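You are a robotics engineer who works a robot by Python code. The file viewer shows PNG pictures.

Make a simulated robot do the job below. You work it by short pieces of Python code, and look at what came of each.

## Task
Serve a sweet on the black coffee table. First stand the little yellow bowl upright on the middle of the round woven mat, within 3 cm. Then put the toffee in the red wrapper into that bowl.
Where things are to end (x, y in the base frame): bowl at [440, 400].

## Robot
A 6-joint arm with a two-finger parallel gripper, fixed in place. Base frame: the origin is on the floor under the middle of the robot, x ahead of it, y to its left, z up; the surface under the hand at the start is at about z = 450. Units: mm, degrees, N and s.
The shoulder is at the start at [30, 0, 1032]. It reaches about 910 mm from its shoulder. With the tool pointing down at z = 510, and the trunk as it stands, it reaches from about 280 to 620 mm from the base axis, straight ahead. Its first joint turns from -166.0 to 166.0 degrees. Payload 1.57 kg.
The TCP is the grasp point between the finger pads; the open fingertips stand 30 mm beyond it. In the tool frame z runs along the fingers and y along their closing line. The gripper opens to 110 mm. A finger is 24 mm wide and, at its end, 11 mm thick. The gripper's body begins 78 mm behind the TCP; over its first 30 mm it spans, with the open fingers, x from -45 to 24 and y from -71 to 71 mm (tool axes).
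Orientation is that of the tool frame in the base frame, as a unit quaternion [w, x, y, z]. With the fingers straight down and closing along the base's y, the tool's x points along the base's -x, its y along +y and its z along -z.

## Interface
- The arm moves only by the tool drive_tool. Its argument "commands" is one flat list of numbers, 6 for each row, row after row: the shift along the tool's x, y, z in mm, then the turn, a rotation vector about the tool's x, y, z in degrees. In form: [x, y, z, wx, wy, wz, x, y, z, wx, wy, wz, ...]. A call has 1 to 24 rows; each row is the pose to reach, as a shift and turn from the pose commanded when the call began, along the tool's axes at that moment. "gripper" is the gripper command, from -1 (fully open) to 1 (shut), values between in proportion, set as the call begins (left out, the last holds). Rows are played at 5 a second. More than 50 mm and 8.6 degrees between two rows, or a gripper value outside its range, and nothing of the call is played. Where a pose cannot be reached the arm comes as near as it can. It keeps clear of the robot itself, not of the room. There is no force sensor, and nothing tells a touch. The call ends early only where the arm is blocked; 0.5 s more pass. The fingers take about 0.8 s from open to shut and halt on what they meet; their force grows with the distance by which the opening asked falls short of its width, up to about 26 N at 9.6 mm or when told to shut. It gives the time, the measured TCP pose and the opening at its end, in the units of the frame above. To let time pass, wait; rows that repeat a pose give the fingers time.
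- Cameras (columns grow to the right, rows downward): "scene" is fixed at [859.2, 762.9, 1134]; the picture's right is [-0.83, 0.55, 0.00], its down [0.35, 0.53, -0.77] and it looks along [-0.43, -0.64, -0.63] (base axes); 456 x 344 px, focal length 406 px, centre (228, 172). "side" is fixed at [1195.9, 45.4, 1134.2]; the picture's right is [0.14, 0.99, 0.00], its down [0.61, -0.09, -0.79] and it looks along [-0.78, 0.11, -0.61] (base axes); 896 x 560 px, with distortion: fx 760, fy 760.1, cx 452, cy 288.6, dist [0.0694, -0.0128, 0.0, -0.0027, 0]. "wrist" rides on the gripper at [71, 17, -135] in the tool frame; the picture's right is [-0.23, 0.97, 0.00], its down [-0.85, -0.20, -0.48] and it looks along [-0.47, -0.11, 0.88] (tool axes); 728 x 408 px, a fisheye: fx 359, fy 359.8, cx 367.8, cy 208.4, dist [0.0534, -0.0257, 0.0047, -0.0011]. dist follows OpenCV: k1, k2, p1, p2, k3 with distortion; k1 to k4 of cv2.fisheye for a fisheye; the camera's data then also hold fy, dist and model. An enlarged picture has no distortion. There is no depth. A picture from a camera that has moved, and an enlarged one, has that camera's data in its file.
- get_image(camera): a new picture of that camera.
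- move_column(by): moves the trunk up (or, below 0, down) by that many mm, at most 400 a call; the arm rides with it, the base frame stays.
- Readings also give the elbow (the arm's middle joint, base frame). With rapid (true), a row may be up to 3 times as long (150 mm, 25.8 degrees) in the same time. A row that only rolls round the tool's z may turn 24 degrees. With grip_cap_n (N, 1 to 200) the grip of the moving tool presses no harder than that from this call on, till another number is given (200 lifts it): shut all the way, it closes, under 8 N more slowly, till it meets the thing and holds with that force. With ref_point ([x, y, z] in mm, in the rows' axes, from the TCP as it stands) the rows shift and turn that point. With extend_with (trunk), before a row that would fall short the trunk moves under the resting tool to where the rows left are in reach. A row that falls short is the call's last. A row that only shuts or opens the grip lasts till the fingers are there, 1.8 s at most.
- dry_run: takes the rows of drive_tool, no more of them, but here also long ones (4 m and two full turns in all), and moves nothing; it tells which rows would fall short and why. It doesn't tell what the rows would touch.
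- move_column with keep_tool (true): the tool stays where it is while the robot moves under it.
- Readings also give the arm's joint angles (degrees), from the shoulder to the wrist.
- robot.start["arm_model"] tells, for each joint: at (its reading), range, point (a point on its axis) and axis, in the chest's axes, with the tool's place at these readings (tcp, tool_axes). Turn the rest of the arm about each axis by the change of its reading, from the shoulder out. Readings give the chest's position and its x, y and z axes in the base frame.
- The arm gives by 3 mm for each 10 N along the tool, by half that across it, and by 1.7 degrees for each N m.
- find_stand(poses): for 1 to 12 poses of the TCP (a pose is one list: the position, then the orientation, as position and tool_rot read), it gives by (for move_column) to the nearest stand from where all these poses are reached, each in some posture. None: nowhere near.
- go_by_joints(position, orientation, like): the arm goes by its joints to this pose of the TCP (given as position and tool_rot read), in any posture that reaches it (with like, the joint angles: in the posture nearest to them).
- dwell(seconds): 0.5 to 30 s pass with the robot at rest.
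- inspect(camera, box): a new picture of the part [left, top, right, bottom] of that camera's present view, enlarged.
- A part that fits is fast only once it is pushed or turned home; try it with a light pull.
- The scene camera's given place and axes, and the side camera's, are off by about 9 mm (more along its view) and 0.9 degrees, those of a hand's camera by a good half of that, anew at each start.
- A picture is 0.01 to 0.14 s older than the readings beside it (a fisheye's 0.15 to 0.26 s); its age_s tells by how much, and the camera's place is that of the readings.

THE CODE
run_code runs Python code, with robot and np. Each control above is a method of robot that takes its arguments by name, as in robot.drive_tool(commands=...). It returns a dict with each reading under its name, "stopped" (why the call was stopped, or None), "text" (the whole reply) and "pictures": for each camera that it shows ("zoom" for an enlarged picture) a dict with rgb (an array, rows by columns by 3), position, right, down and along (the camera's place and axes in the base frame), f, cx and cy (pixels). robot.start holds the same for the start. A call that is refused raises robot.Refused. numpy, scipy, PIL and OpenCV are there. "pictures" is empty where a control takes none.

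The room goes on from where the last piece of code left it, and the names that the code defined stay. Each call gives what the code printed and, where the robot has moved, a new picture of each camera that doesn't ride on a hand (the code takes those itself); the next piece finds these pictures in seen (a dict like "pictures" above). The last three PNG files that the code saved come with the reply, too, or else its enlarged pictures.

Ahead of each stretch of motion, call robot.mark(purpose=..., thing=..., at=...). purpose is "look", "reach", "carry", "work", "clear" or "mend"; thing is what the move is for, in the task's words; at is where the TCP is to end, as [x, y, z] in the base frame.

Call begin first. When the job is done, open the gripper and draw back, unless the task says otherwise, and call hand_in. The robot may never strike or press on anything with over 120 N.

Request:
begin()

```text
The code runs in /workdir/runs/start0.
time_s: 0.0
position: [392.0, -39.7, 782.6]
tool_rot: [0.0, 0.0, 1.0, -0.001]
grip_width: 109.8
joint angles: [6.1, 31.6, 0.0, 126.2, -6.5, 25.7, -12.6]
elbow: [242.7, -25.2, 1304.4]
trunk travel left (down, up): [-25.0, 565.0]
chest position: [0.5, 0.0, 1031.4]
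chest axes: [[1.0, -0.0002, 0.0], [0.0002, 1.0, 0.0], [0.0, 0.0, 1.0]]
at 0 s; pictures: scene, side
```

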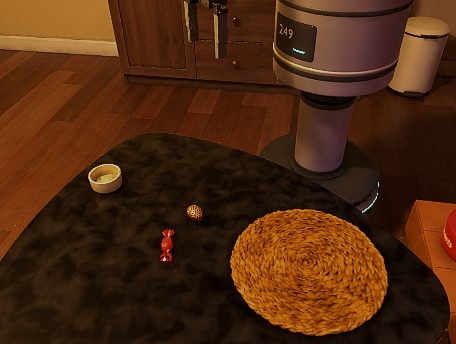

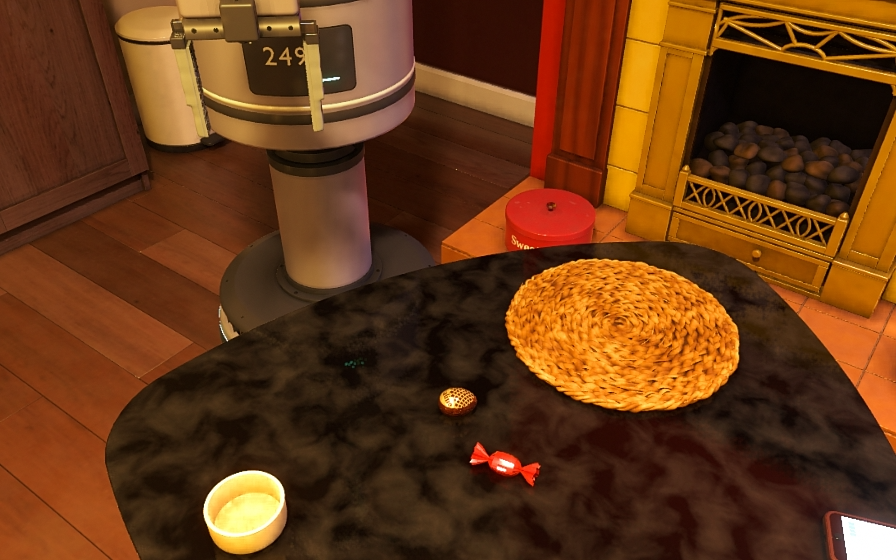

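```python
import numpy as np, cv2
from PIL import Image
print({k:v for k,v in robot.start.items() if k not in('pictures',)})
for k,p in robot.start['pictures'].items():
    print(k,{a:b for a,b in p.items() if a!='rgb'})
z1=robot.inspect(camera='side',box=[180,450,310,560])
z2=robot.inspect(camera='side',box=[420,370,560,500])
z3=robot.inspect(camera='side',box=[490,240,760,430])
for z in (z1,z2,z3):
    p=z['pictures']['zoom']; print(p['rgb'].shape,{a:b for a,b in p.items() if a!='rgb'})
```

```text
{'stopped': None, 'text': 'time_s: 0.0\nposition: [392.0, -39.7, 782.6]\ntool_rot: [0.0, 0.0, 1.0, -0.001]\ngrip_width: 109.8\njoint angles: [6.1, 31.6, 0.0, 126.2, -6.5, 25.7, -12.6]\nelbow: [242.7, -25.2, 1304.4]\ntrunk travel left (down, up): [-25.0, 565.0]\nchest position: [0.5, 0.0, 1031.4]\nchest axes: [[1.0, -0.0002, 0.0], [0.0002, 1.0, 0.0], [0.0, 0.0, 1.0]]', 'time_s': 0.0, 'position': [392.0, -39.7, 782.6], 'tool_rot': [0.0, 0.0, 1.0, -0.001], 'grip_width': 109.8, 'joint angles': [6.1, 31.6, 0.0, 126.2, -6.5, 25.7, -12.6], 'elbow': [242.7, -25.2, 1304.4], 'trunk travel left (down, up)': [-25.0, 565.0], 'chest position': [0.5, 0.0, 1031.4], 'chest axes': [[1.0, -0.0002, 0.0], [0.0002, 1.0, 0.0], [0.0, 0.0, 1.0]], 'arm_model': {'at': [6.12, 31.58, 0.0, 126.2, -6.52, 25.72, -12.61], 'range': [[-164.0, 164.0], [-84.0, 118.0], [0.0, 0.0], [2.0, 147.0], [-164.0, 164.0], [-164.0, 164.0], [-172.0, 172.0]], 'point': [[30.0, 0.0, -161.9], [30.0, 0.0, 0.0], [83.6, -5.7, 87.7], [239.6, -22.5, 273.3], [311.3, -30.1, 193.2], [392.4, -38.8, -6.2], [392.4, -38.8, -76.2]], 'axis': [[0.0, 0.0, -1.0], [0.1065, 0.9943, 0.0], [0.0, 0.0, 0.0], [0.1065, 0.9943, 0.0], [0.3761, -0.0403, -0.9257], [0.1893, 0.845, -0.5002], [0.0, 0.0, -1.0]], 'slides': [False, False, False, False, False, False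, False], 'tcp': [392.4, -38.8, -249.2], 'tool_axes': [[-1.0, 0.0003, 0.0], [0.0003, 1.0, 0.0], [0.0, 0.0, -1.0]]}}
scene {'position': array([ 859.2,  762.9, 1134. ]), 'right': array([-0.8326,  0.5539,  0.    ]), 'down': array([ 0.3516,  0.5285, -0.7727]), 'along': array([-0.428 , -0.6434, -0.6347]), 'f': 406.2, 'cx': 228.0, 'cy': 172.0, 'age_s': 0.099}
wrist {'position': array([321.3, -23.2, 917.8]), 'right': array([2.288e-01, 9.734e-01, 4.000e-04]), 'down': array([ 0.8548, -0.2012,  0.4783]), 'along': array([ 0.4658, -0.1092, -0.8782]), 'f': 359.0, 'cx': 367.8, 'cy': 208.4, 'fy': 359.8, 'dist': array([ 0.0534, -0.0257,  0.0047, -0.0011]), 'model': 'fisheye', 'age_s': 0.252}
side {'position': array([1195.9,   45.4, 1134.2]), 'right': array([0.1438, 0.9896, 0.    ]), 'down': array([ 0.6086, -0.0885, -0.7886]), 'along': array([-0.7804,  0.1134, -0.615 ]), 'f': 760.0, 'cx': 452.0, 'cy': 288.6, 'fy': 760.1, 'dist': array([ 0.0694, -0.0128,  0.    , -0.0027,  0.    ]), 'model': 'radial', 'age_s': 0.089}
(563, 896, 3) {'position': array([1195.9,   45.4, 1134.2]), 'right': array([0.1438, 0.9896, 0.    ]), 'down': array([ 0.6086, -0.0885, -0.7886]), 'along': array([-0.7804,  0.1134, -0.615 ]), 'f': 3929.0, 'cx': 1502.7, 'cy': -823.5, 'age_s': 0.089}
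(563, 896, 3) {'position': array([1195.9,   45.4, 1134.2]), 'right': array([0.1438, 0.9896, 0.    ]), 'down': array([ 0.6086, -0.0885, -0.7886]), 'along': array([-0.7804,  0.1134, -0.615 ]), 'f': 3316.8, 'cx': 282.2, 'cy': -354.7, 'age_s': 0.089}
(563, 896, 3) {'position': array([1195.9,   45.4, 1134.2]), 'right': array([0.1438, 0.9896, 0.    ]), 'down': array([ 0.6086, -0.0885, -0.7886]), 'along': array([-0.7804,  0.1134, -0.615 ]), 'f': 2257.4, 'cx': -62.3, 'cy': 144.1, 'age_s': 0.089}
at 0 s; pictures: 002_zoom.png, 003_zoom.png, 004_zoom.png
```

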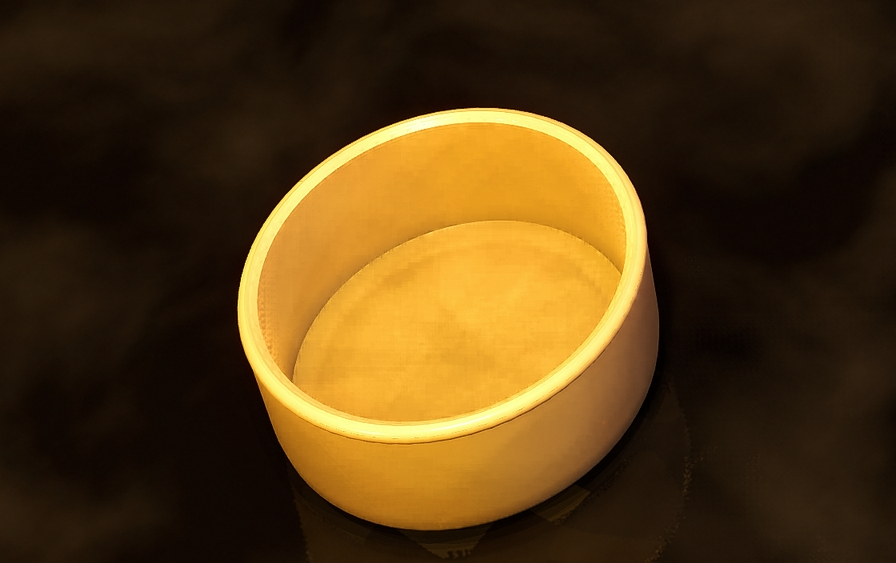

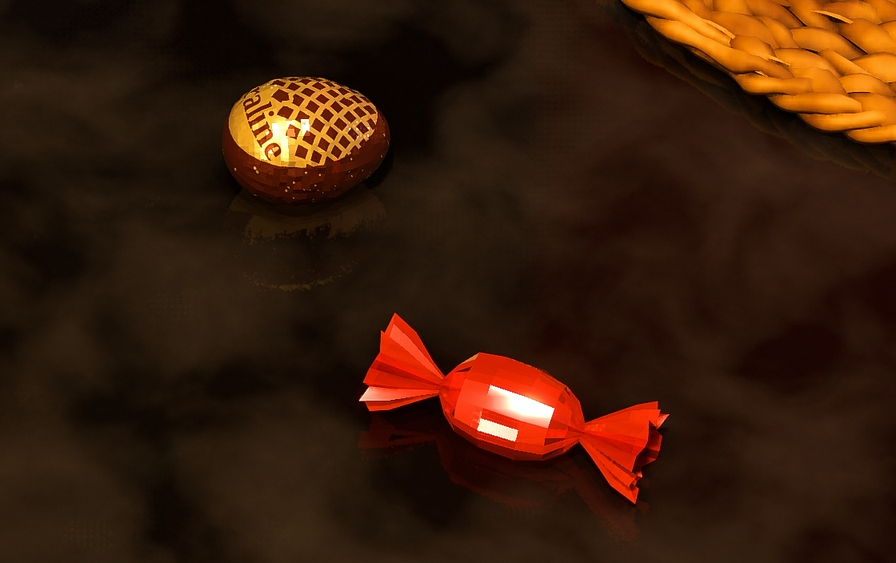

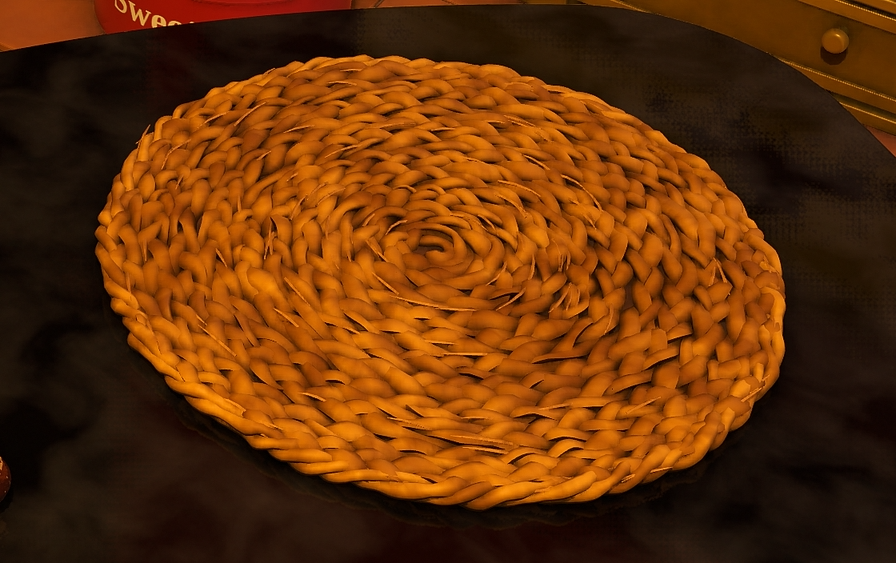

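```python
S1,S2,S3=[z['pictures']['zoom'] for z in (z1,z2,z3)]
C1=robot.inspect(camera='scene',box=[70,150,145,205])['pictures']['zoom']
C2=robot.inspect(camera='scene',box=[130,195,230,275])['pictures']['zoom']
C3=robot.inspect(camera='scene',box=[220,200,400,344])['pictures']['zoom']
for p in (C1,C2,C3): print(p['rgb'].shape,{a:b for a,b in p.items() if a!='rgb'})
```

```text
(344, 456, 3) {'position': array([ 859.2,  762.9, 1134. ]), 'right': array([-0.8326,  0.5539,  0.    ]), 'down': array([ 0.3516,  0.5285, -0.7727]), 'along': array([-0.428 , -0.6434, -0.6347]), 'f': 2469.5, 'cx': 960.6, 'cy': 138.6, 'age_s': 0.099}
(344, 456, 3) {'position': array([ 859.2,  762.9, 1134. ]), 'right': array([-0.8326,  0.5539,  0.    ]), 'down': array([ 0.3516,  0.5285, -0.7727]), 'along': array([-0.428 , -0.6434, -0.6347]), 'f': 1746.5, 'cx': 434.4, 'cy': -98.9, 'age_s': 0.099}
(344, 456, 3) {'position': array([ 859.2,  762.9, 1134. ]), 'right': array([-0.8326,  0.5539,  0.    ]), 'down': array([ 0.3516,  0.5285, -0.7727]), 'along': array([-0.428 , -0.6434, -0.6347]), 'f': 970.3, 'cx': 32.1, 'cy': -66.9, 'age_s': 0.099}
at 0 s; pictures: 005_zoom.png, 006_zoom.png, 007_zoom.png
```

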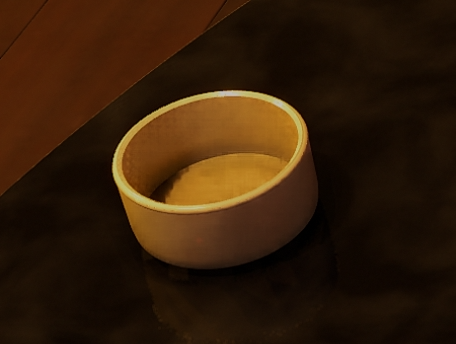

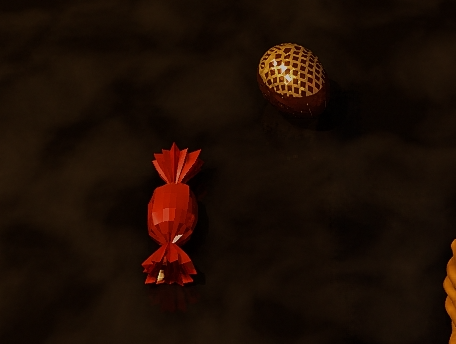

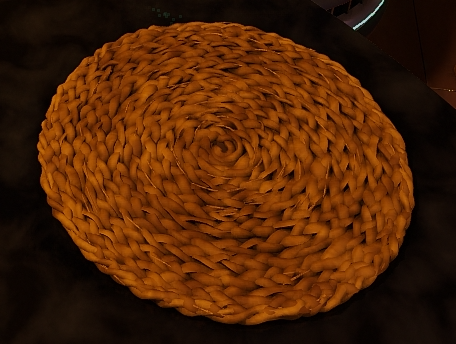

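```python
W0=robot.get_image(camera='wrist')['pictures']['wrist']
Image.fromarray(W0['rgb']).resize((1456,816),Image.LANCZOS).save('w0.png')
```

```text
at 0 s; pictures: w0.png
```

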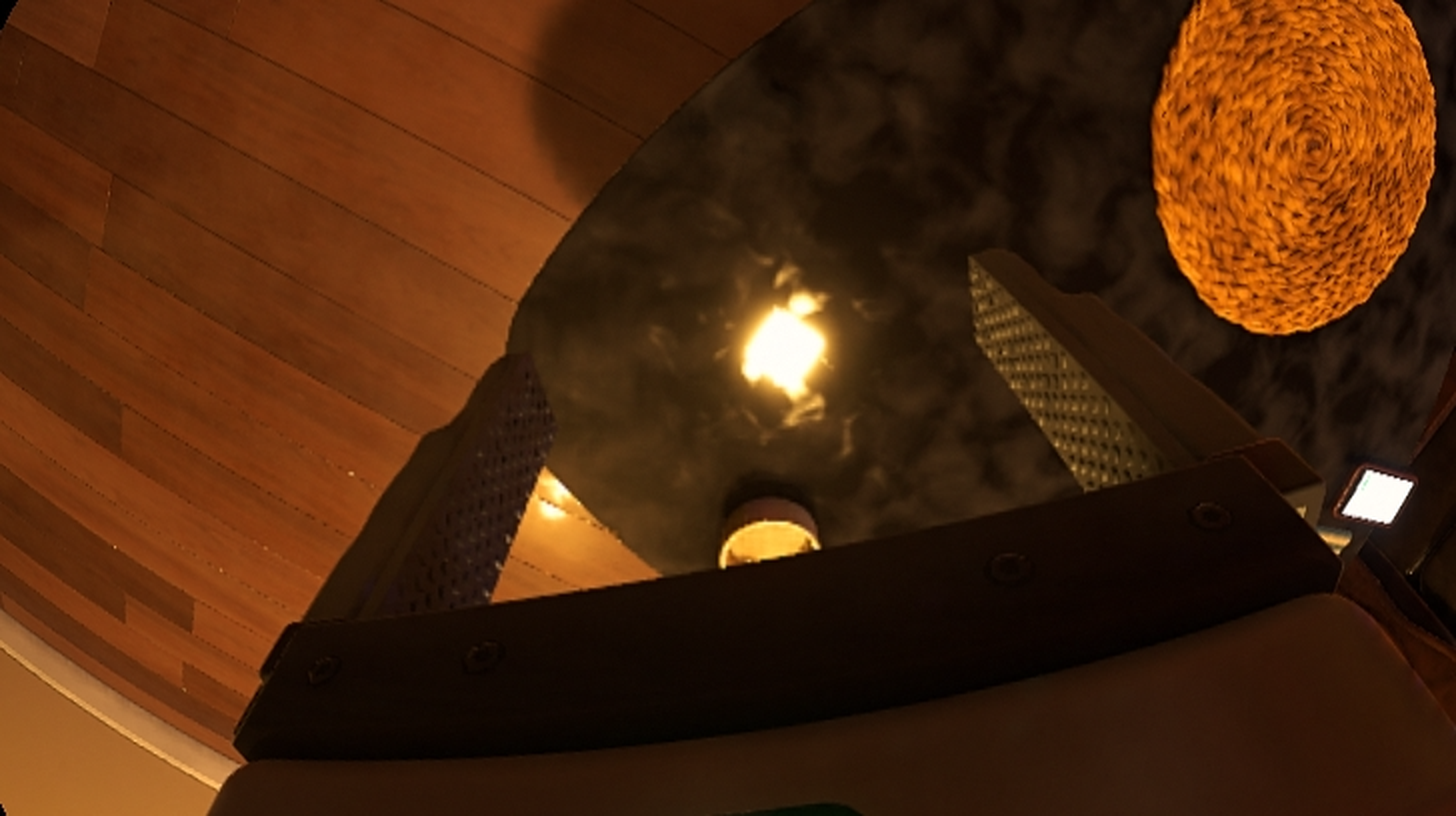

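```python
from scipy.optimize import least_squares
from scipy.spatial.transform import Rotation as R
def ray(p,u,v):
    fx=p['f']; fy=p.get('fy',fx)
    K=np.array([[fx,0,p['cx']],[0,fy,p['cy']],[0,0,1.]])
    pt=np.array([[[u,v]]],float)
    m=p.get('model')
    if m=='fisheye': x,y=cv2.fisheye.undistortPoints(pt,K,np.array(p['dist'],float))[0,0]
    elif m=='radial': x,y=cv2.undistortPoints(pt,K,np.array(p['dist'],float))[0,0]
    else: x,y=(u-p['cx'])/fx,(v-p['cy'])/fy
    d=p['along']+x*p['right']+y*p['down']
    return np.array(p['position'],float),d/np.linalg.norm(d)
def proj(p,P):
    P=np.atleast_2d(P).astype(float)-p['position']
    c=np.stack([P@p['right'],P@p['down'],P@p['along']],1)
    fx=p['f']; fy=p.get('fy',fx)
    K=np.array([[fx,0,p['cx']],[0,fy,p['cy']],[0,0,1.]])
    m=p.get('model')
    if m=='fisheye': return cv2.fisheye.projectPoints(c[None],np.zeros(3),np.zeros(3),K,np.array(p['dist'],float))[0][0]
    if m=='radial': return cv2.projectPoints(c,np.zeros(3),np.zeros(3),K,np.array(p['dist'],float))[0][:,0]
    return np.stack([fx*c[:,0]/c[:,2]+p['cx'],fy*c[:,1]/c[:,2]+p['cy']],1)
def onz(p,u,v,z):
    o,d=ray(p,u,v); return o+d*(z-o[2])/d[2]
def tri(*obs):
    A=np.zeros((3,3));b=np.zeros(3);rs=[]
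    for p,u,v in obs:
        o,d=ray(p,u,v);M=np.eye(3)-np.outer(d,d);A+=M;b+=M@o;rs.append((o,M))
    P=np.linalg.solve(A,b)
    return P.round(1),[round(float(np.linalg.norm(M@(P-o))),1) for o,M in rs]
print('mat',tri((S3,435,247),(C3,222,147)), tri((S3,435,247),(C3,222,147),(W0,1317/2,148/2)))
print('bowl rim',tri((S1,443,275),(C1,210,151)))
print('toffee',tri((S2,511,405),(C2,172,213)))
print('toffee neck1',tri((S2,443,385),(C2,175,184)),'neck2',tri((S2,583,432),(C2,169,244)))
print('praline',tri((S2,306,140),(C2,292,80)))
for z in (450,455,460): print(z,onz(S3,435,247,z),onz(C3,222,147,z),onz(W0,1317/2,148/2,z))
rimS=[(238,305),(250,248),(300,180),(380,127),(480,108),(560,122),(620,165),(647,235),(635,305),(580,375),(500,425),(410,443),(330,432),(265,385)]
rimC=[(112,167),(130,130),(175,101),(230,90),(280,100),(307,130),(298,165),(255,197),(185,214),(135,202)]
def fitc(p,pts,z):
    Q=np.array([onz(p,u,v,z)[:2] for u,v in pts])
    r=least_squares(lambda a:np.linalg.norm(Q-a[:2],axis=1)-a[2],[*Q.mean(0),40])
    return r.x.round(1),np.abs(r.fun).max().round(1)
for z in (475,480,485,490,495): print(z,fitc(S1,rimS,z),fitc(C1,rimC,z))
```

```text
mat (array([413.5, 399. , 431. ]), [2.5, 2.5]) (array([433.2, 401.7, 452.1]), [11.9, 11.0, 9.2])
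bowl rim (array([673.3, -97.7, 457.2]), [2.8, 2.8])
toffee (array([640.3, 188. , 432.3]), [0.9, 0.9])
toffee neck1 (array([630.3, 171.3, 432. ]), [0.4, 0.4]) neck2 (array([650.9, 205.2, 431.6]), [0.7, 0.7])
praline (array([544.5, 146.9, 441. ]), [0.1, 0.1])
450 [438.09044386 389.49592332 450.        ] [422.95598713 407.33235419 450.        ] [442.34973936 410.82847707 450.        ]
455 [443.62836813 386.9813375  455.        ] [426.14490535 409.93153288 455.        ] [441.05592    406.18943819 455.        ]
460 [449.16629239 384.46675168 460.        ] [429.33382357 412.53071158 460.        ] [439.76210064 401.55039932 460.        ]
475 (array([682.3, -95.1,  40.4]), np.float64(0.6)) (array([680.1, -72.6,  40. ]), np.float64(0.7))
480 (array([686.2, -94.1,  40.1]), np.float64(0.6)) (array([681.5, -66.3,  39.7]), np.float64(0.7))
485 (array([690.1, -93. ,  39.8]), np.float64(0.6)) (array([682.8, -60. ,  39.4]), np.float64(0.7))
490 (array([694. , -91.9,  39.5]), np.float64(0.6)) (array([684.2, -53.6,  39.1]), np.float64(0.7))
495 (array([697.9, -90.9,  39.2]), np.float64(0.6)) (array([685.5, -47.3,  38.8]), np.float64(0.7))
at 0 s; pictures: none, as the robot has not moved
```

```python
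G1=robot.inspect(camera='side',box=[150,0,350,150])['pictures']['zoom']
G2=robot.inspect(camera='scene',box=[165,0,255,68])['pictures']['zoom']
def draw(p,pts,name,s=1):
    im=np.ascontiguousarray(cv2.resize(p['rgb'],None,fx=s,fy=s,interpolation=cv2.INTER_CUBIC))
    for q in proj(p,np.array(pts)):
        cv2.circle(im,(int(round((q[0])*s)),int(round((q[1])*s))),2,(0,255,255),-1)
    Image.fromarray(im).save(name)
T=np.array([392.0,-39.7,782.6])
tips=[T+[dx,sy*dy,-30] for dx in(-12,12) for sy in(-1,1) for dy in (55,66)]
def bright(p,g=0.6):
    q=dict(p);q['rgb']=(255*(p['rgb']/255.)**g).astype(np.uint8);return q
draw(bright(G1),tips,'g1.png',1.5);draw(bright(G2),tips,'g2.png',3)
draw(bright(W0),tips,'g3.png',2)
for p in (G1,G2): print(p['rgb'].shape,{a:b for a,b in p.items() if a!='rgb'})
```

```text
(563, 896, 3) {'position': array([1195.9,   45.4, 1134.2]), 'right': array([0.1438, 0.9896, 0.    ]), 'down': array([ 0.6086, -0.0885, -0.7886]), 'along': array([-0.7804,  0.1134, -0.615 ]), 'f': 2877.6, 'cx': 1201.1, 'cy': 1080.2, 'age_s': 0.089}
(344, 456, 3) {'position': array([ 859.2,  762.9, 1134. ]), 'right': array([-0.8326,  0.5539,  0.    ]), 'down': array([ 0.3516,  0.5285, -0.7727]), 'along': array([-0.428 , -0.6434, -0.6347]), 'f': 2054.7, 'cx': 319.1, 'cy': 870.1, 'age_s': 0.099}
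at 0 s; pictures: g1.png, g2.png, g3.png
```

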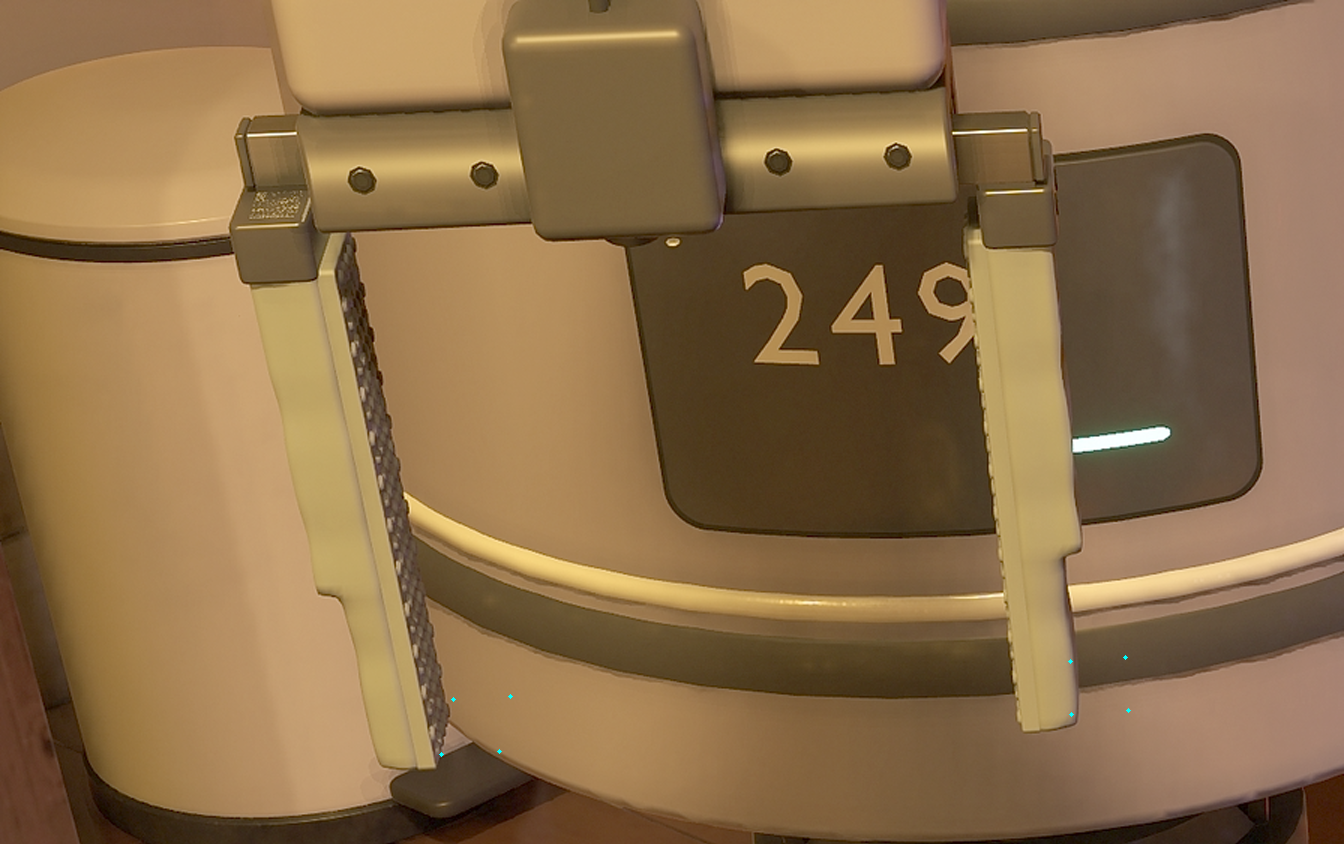

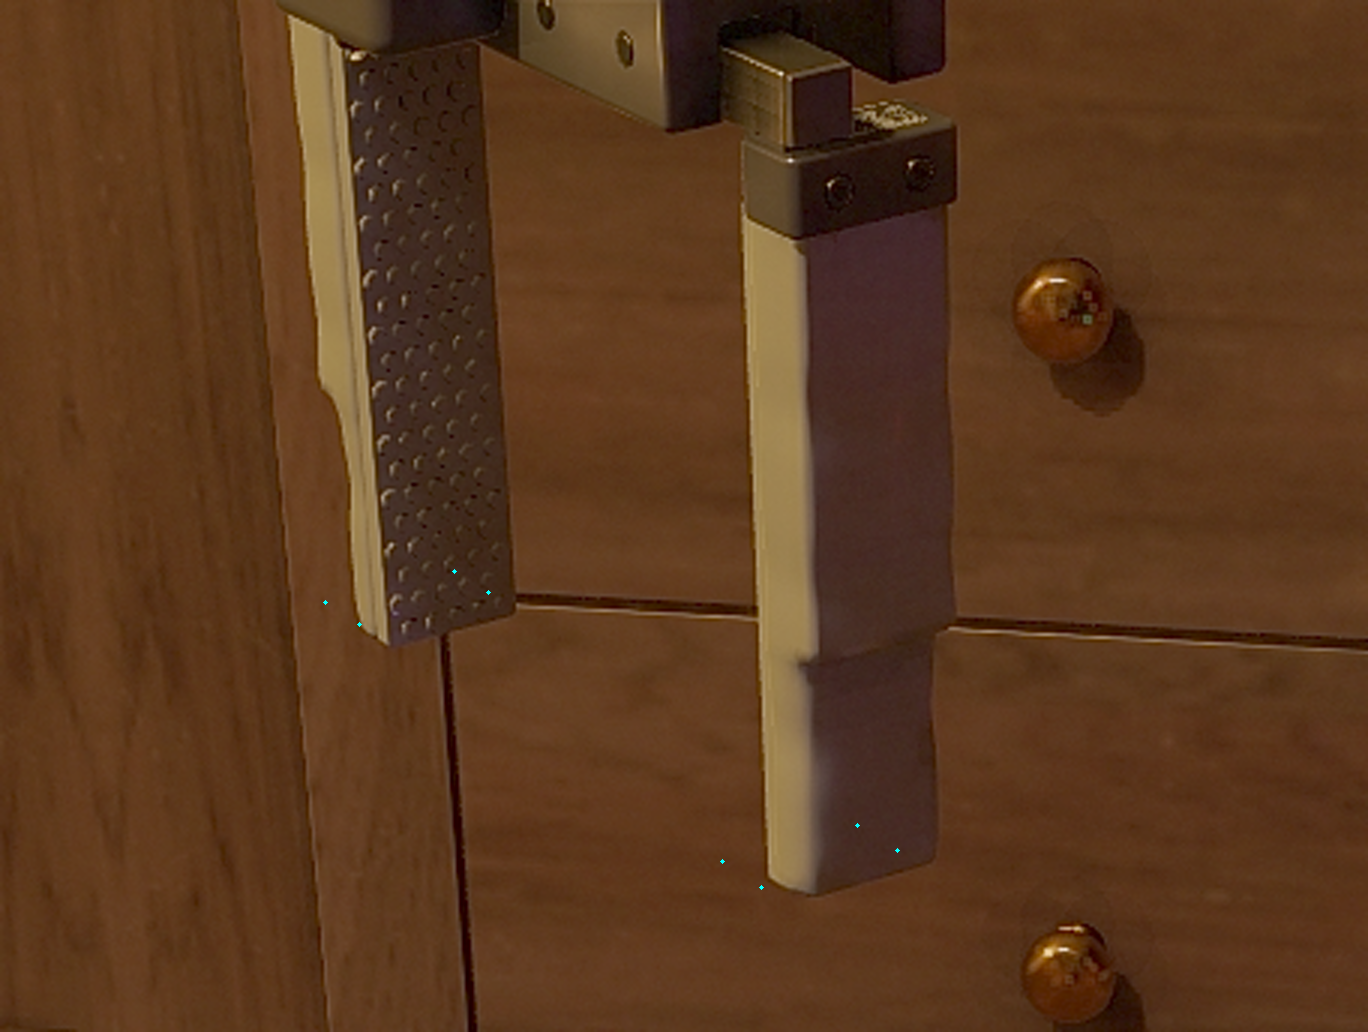

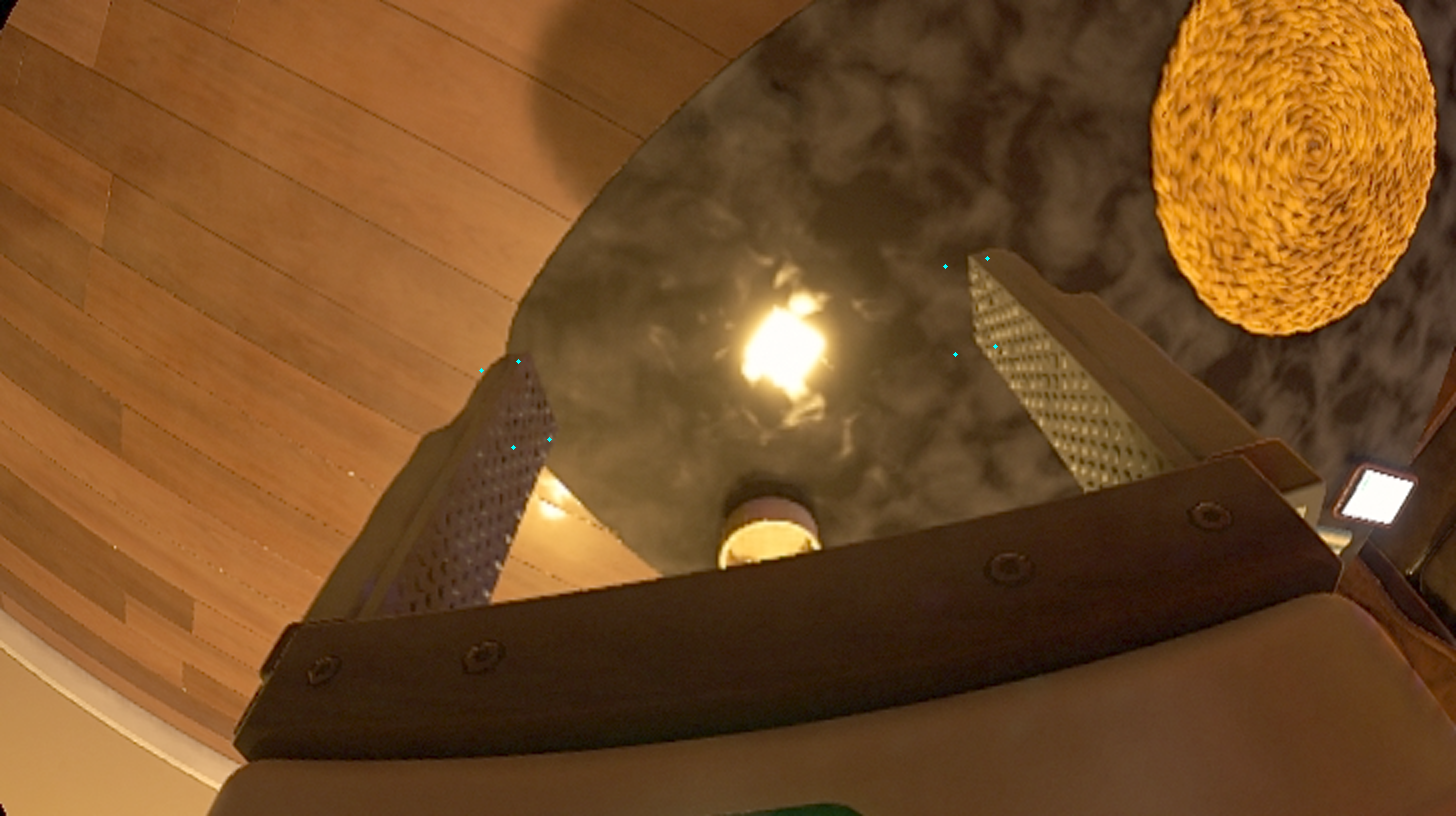

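```python
WA=robot.inspect(camera='wrist',box=[560,0,728,180])['pictures']['zoom']
WB=robot.inspect(camera='wrist',box=[330,225,450,295])['pictures']['zoom']
WC=robot.inspect(camera='wrist',box=[220,100,530,260])['pictures']['zoom']
for n,p in (('wa',WA),('wb',WB),('wc',WC)):
    print(p['rgb'].shape,{a:b for a,b in p.items() if a!='rgb'})
    Image.fromarray(cv2.resize(bright(p)['rgb'],None,fx=2,fy=2,interpolation=cv2.INTER_CUBIC)).save(n+'.png')
```

```text
(728, 728, 3) {'position': array([321.3, -23.2, 917.8]), 'right': array([2.288e-01, 9.734e-01, 4.000e-04]), 'down': array([ 0.8548, -0.2012,  0.4783]), 'along': array([ 0.4658, -0.1092, -0.8782]), 'f': 353.7, 'cx': -30.6, 'cy': 758.4, 'age_s': 0.252}
(728, 728, 3) {'position': array([321.3, -23.2, 917.8]), 'right': array([2.288e-01, 9.734e-01, 4.000e-04]), 'down': array([ 0.8548, -0.2012,  0.4783]), 'along': array([ 0.4658, -0.1092, -0.8782]), 'f': 2118.9, 'cx': 227.1, 'cy': 52.0, 'age_s': 0.252}
(728, 728, 3) {'position': array([321.3, -23.2, 917.8]), 'right': array([2.288e-01, 9.734e-01, 4.000e-04]), 'down': array([ 0.8548, -0.2012,  0.4783]), 'along': array([ 0.4658, -0.1092, -0.8782]), 'f': 775.2, 'cx': 344.8, 'cy': 432.1, 'age_s': 0.252}
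at 0 s; pictures: wa.png, wb.png, wc.png
```

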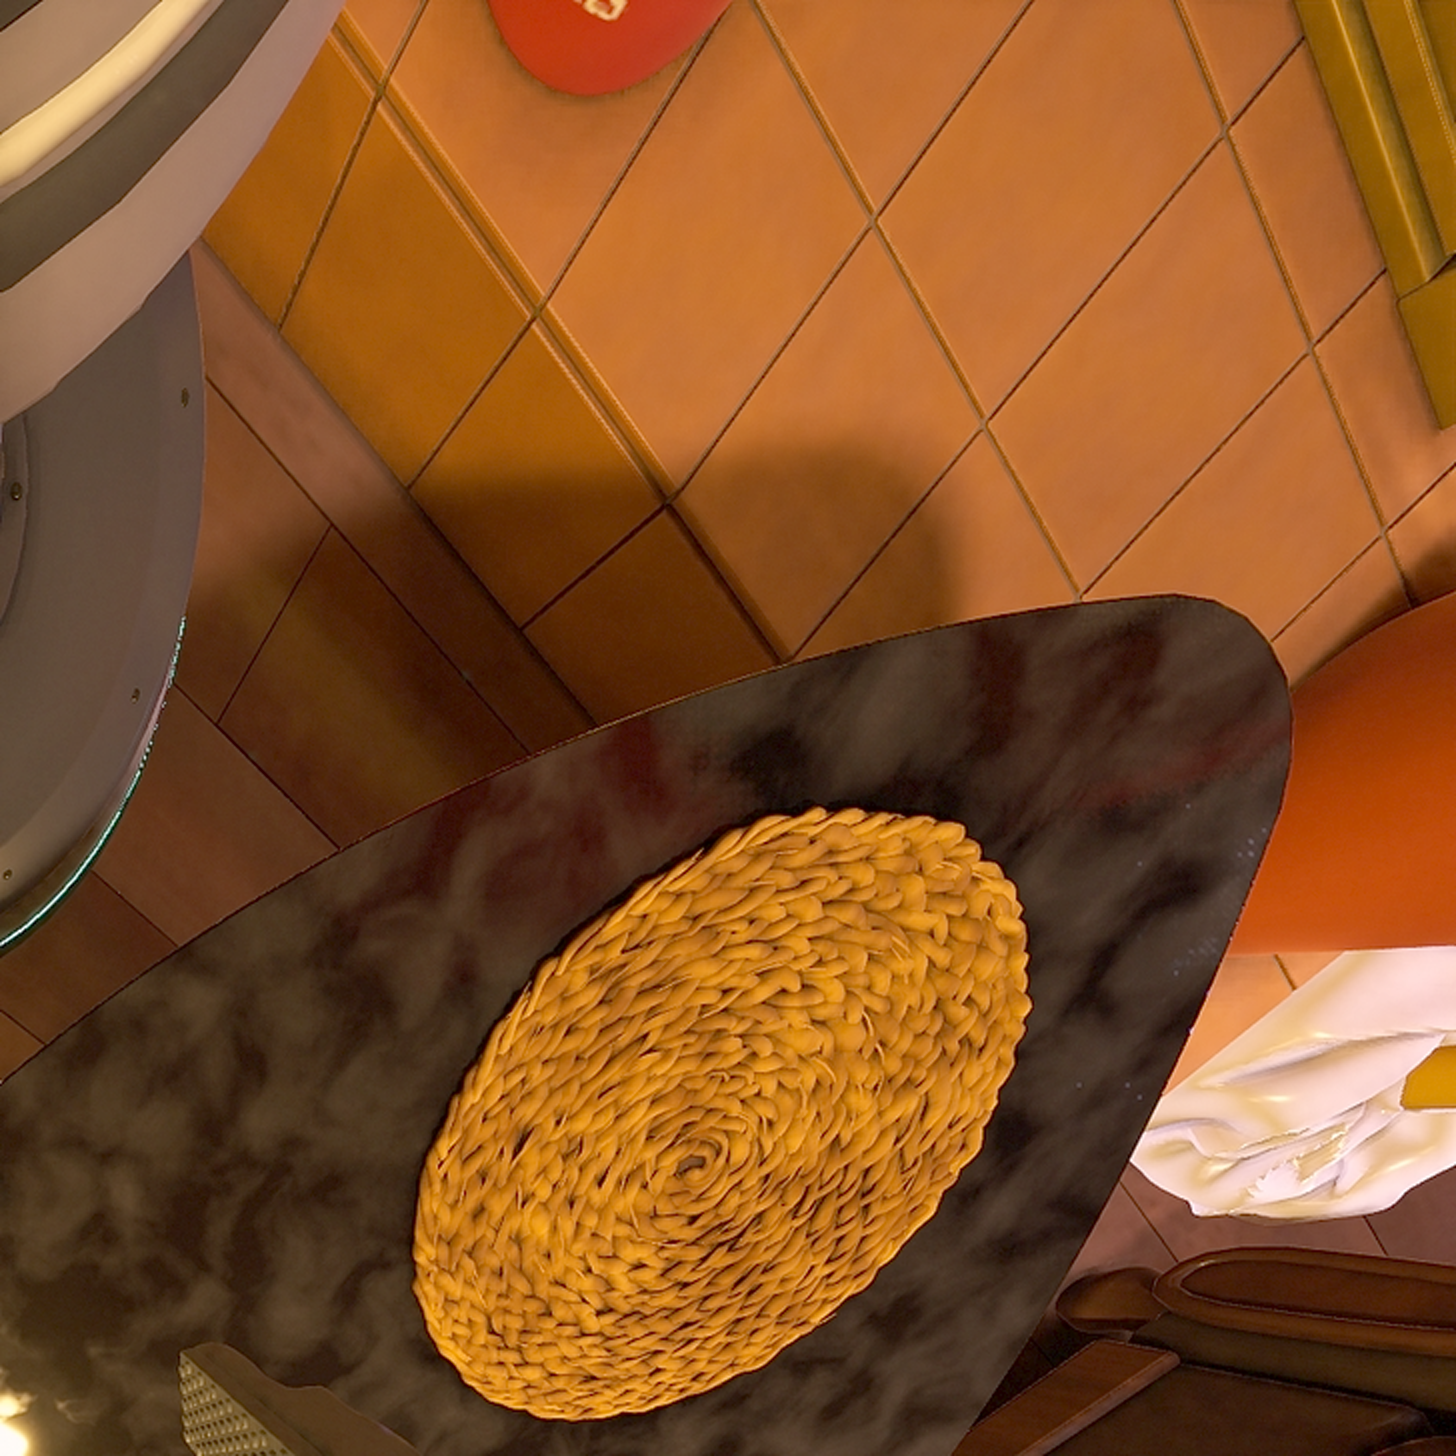

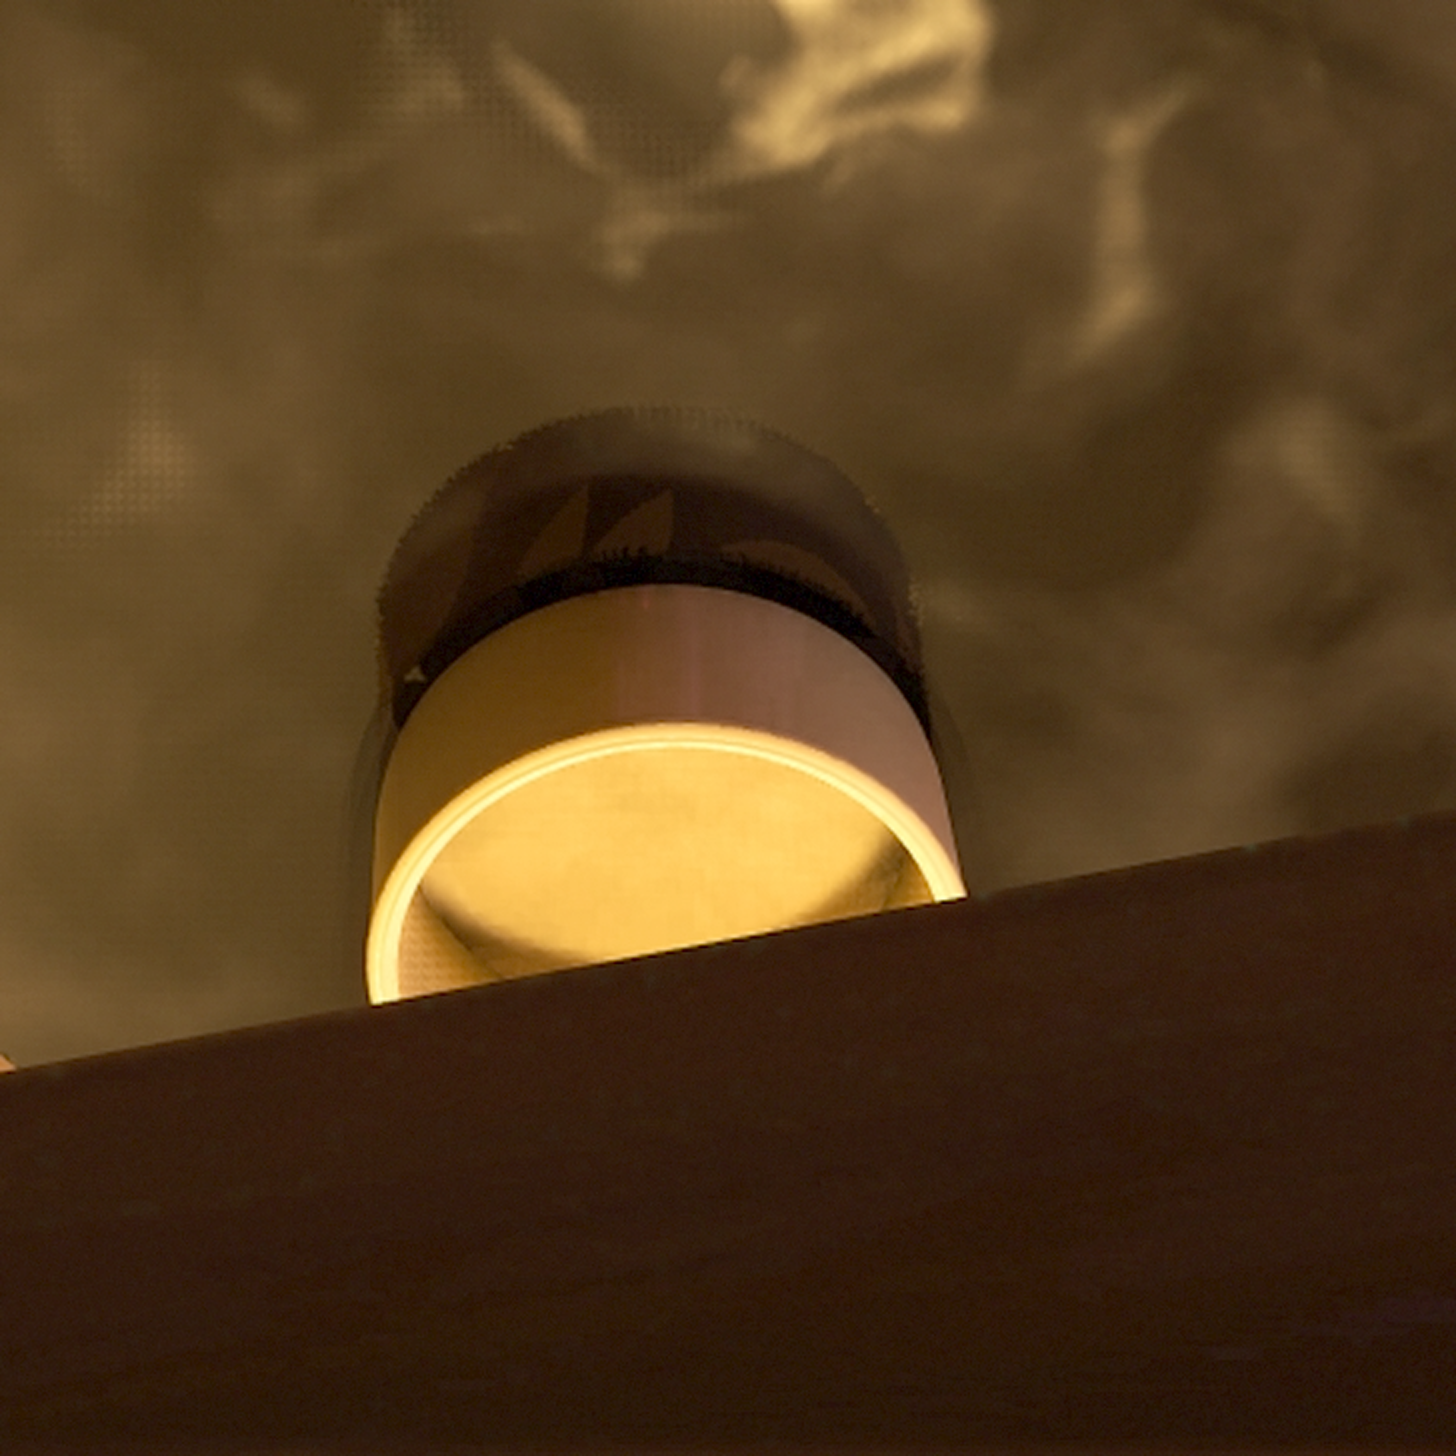

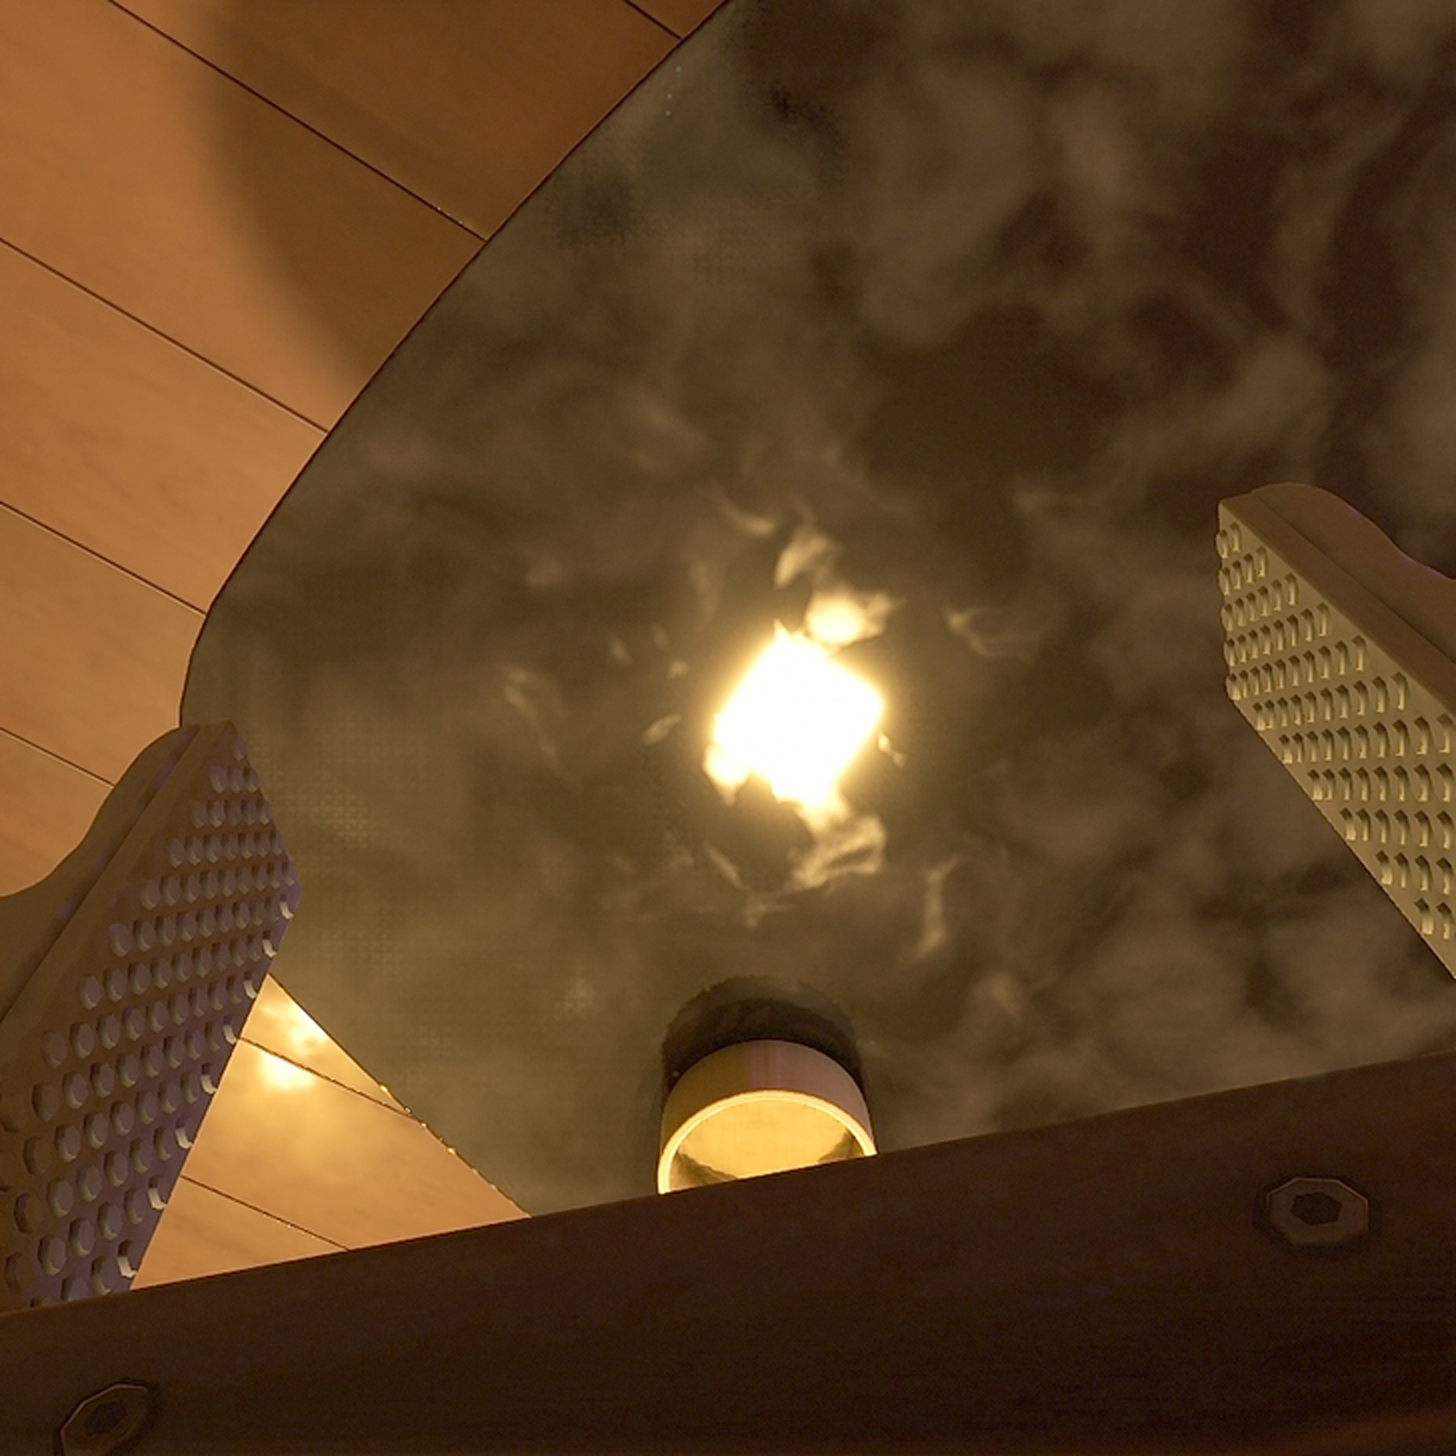

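```python
def corr(p,c):
    q=dict(p);A=np.stack([p['right'],p['down'],p['along']],1)
    U,_,Vt=np.linalg.svd(A);A=U@Vt
    B=A@R.from_rotvec(np.radians(c[3:6])).as_matrix()
    q['position']=p['position']+A@c[:3];q['right'],q['down'],q['along']=B.T
    return q
CI={'side':0,'scene':1,'wrist':2}
h=54.9+0.3
tp=lambda dx,dy:T+np.array([dx,dy,-30])
# (cam,pic,u,v,point or name,sigma_px)
obs=[('side',G1,435/1.5,768/1.5,tp(12,-h),2),('side',G1,1023/1.5,731/1.5,tp(12,h),2),
('scene',G2,389/3,646/3,tp(12,-h),1.5),('scene',G2,516/3,611/3,tp(-12,-h),1.5),('scene',G2,768/3,880/3,tp(12,h),1.5),
('wrist',WC,231/2,720/2,tp(-12,-h),2.5),('wrist',WC,298/2,895/2,tp(12,-h),4),('wrist',WC,1220/2,501/2,tp(-12,h),2.5),('wrist',WC,1228/2,695/2,tp(12,h),3),
('side',S3,437,248,'mat',3),('scene',C3,221,146,'mat',2),('wrist',WA,693/2,1163/2,'mat',1.5),
('side',S2,443,385,'n1',3),('scene',C2,175,184,'n1',2),('side',S2,583,432,'n2',3),('scene',C2,169,244,'n2',2),
('side',S2,306,140,'pral',4),('scene',C2,292,80,'pral',3)]
rimW=[(u/2,v/2) for u,v in [(367,970),(385,890),(440,812),(530,752),(660,723),(780,735),(880,785),(945,855),(966,895)]]
circ=[('side',S1,rimS,2.5),('scene',C1,rimC,1.5),('wrist',WB,rimW,2)]
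init={'mat':[440,400,456],'n1':[640,175,460],'n2':[660,205,460],'pral':[555,150,465]}
def solve(obs,circ,init,extra=None,bowl0=[690,-85,485,40]):
    names=list(init)
    def unpack(x):
        return x[:18].reshape(3,6),x[18:22],{n:x[22+3*i:25+3*i] for i,n in enumerate(names)}
    def res(x):
        c,b,P=unpack(x);r=[]
        sg=np.array([[5,5,8,.55,.55,.55]]*2+[[3,3,4,.35,.35,.35]])
        r+=list((c/sg).ravel())
        for cam,p,u,v,pt,s in obs:
            X=P[pt] if isinstance(pt,str) else pt
            r+=list((proj(corr(p,c[CI[cam]]),X)[0]-[u,v])/s)
        for cam,p,pts,s in circ:
            q=corr(p,c[CI[cam]])
            for u,v in pts:
                Q=onz(q,u,v,b[2]);d=Q[:2]-b[:2];N=np.r_[b[:2]+d/np.linalg.norm(d)*b[3],b[2]]
                r.append((np.linalg.norm(d)-b[3])*q['f']/np.linalg.norm(N-q['position'])/s/1.3)
        r.append((P['n1'][2]-P['n2'][2])/1.0)
        if extra: r+=extra(c,b,P)
        return np.array(r)
    x0=np.r_[np.zeros(18),bowl0,np.ravel([init[n] for n in names])]
    s=least_squares(res,x0)
    sd=np.sqrt(np.diag(np.linalg.inv(s.jac.T@s.jac)))
    c,b,P=unpack(s.x);_,sb,sP=unpack(sd)
    print('cost',round(s.cost,1),'n',len(s.fun),'maxres',np.abs(s.fun).max().round(1));print(c.round(2));print('bowl',b.round(1),sb.round(1))
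    for n in names: print(n,P[n].round(1),sP[n].round(1))
    return c,b,P,s
np.set_printoptions(suppress=True)
c,b,P,s=solve(obs,circ,init)
```

```text
cost 16.0 n 88 maxres 2.0
[[ 4.74 -2.19  8.05  0.21  0.3  -0.11]
 [-7.06 -2.5  13.41  0.19 -0.3   1.12]
 [-5.59  2.03  4.3  -0.04  0.35  0.05]]
bowl [683.5 -81.6 486.   39.6] [1.6 1.3 1.7 0.2]
mat [439.9 396.6 459.1] [2.1 2.3 2.6]
n1 [644.3 176.7 460.1] [1.9 1.8 1.9]
n2 [664.4 209.2 460. ] [2.  1.9 1.9]
pral [561.6 153.9 467.9] [2.2 1.8 2.5]
at 0 s; pictures: none, as the robot has not moved
```

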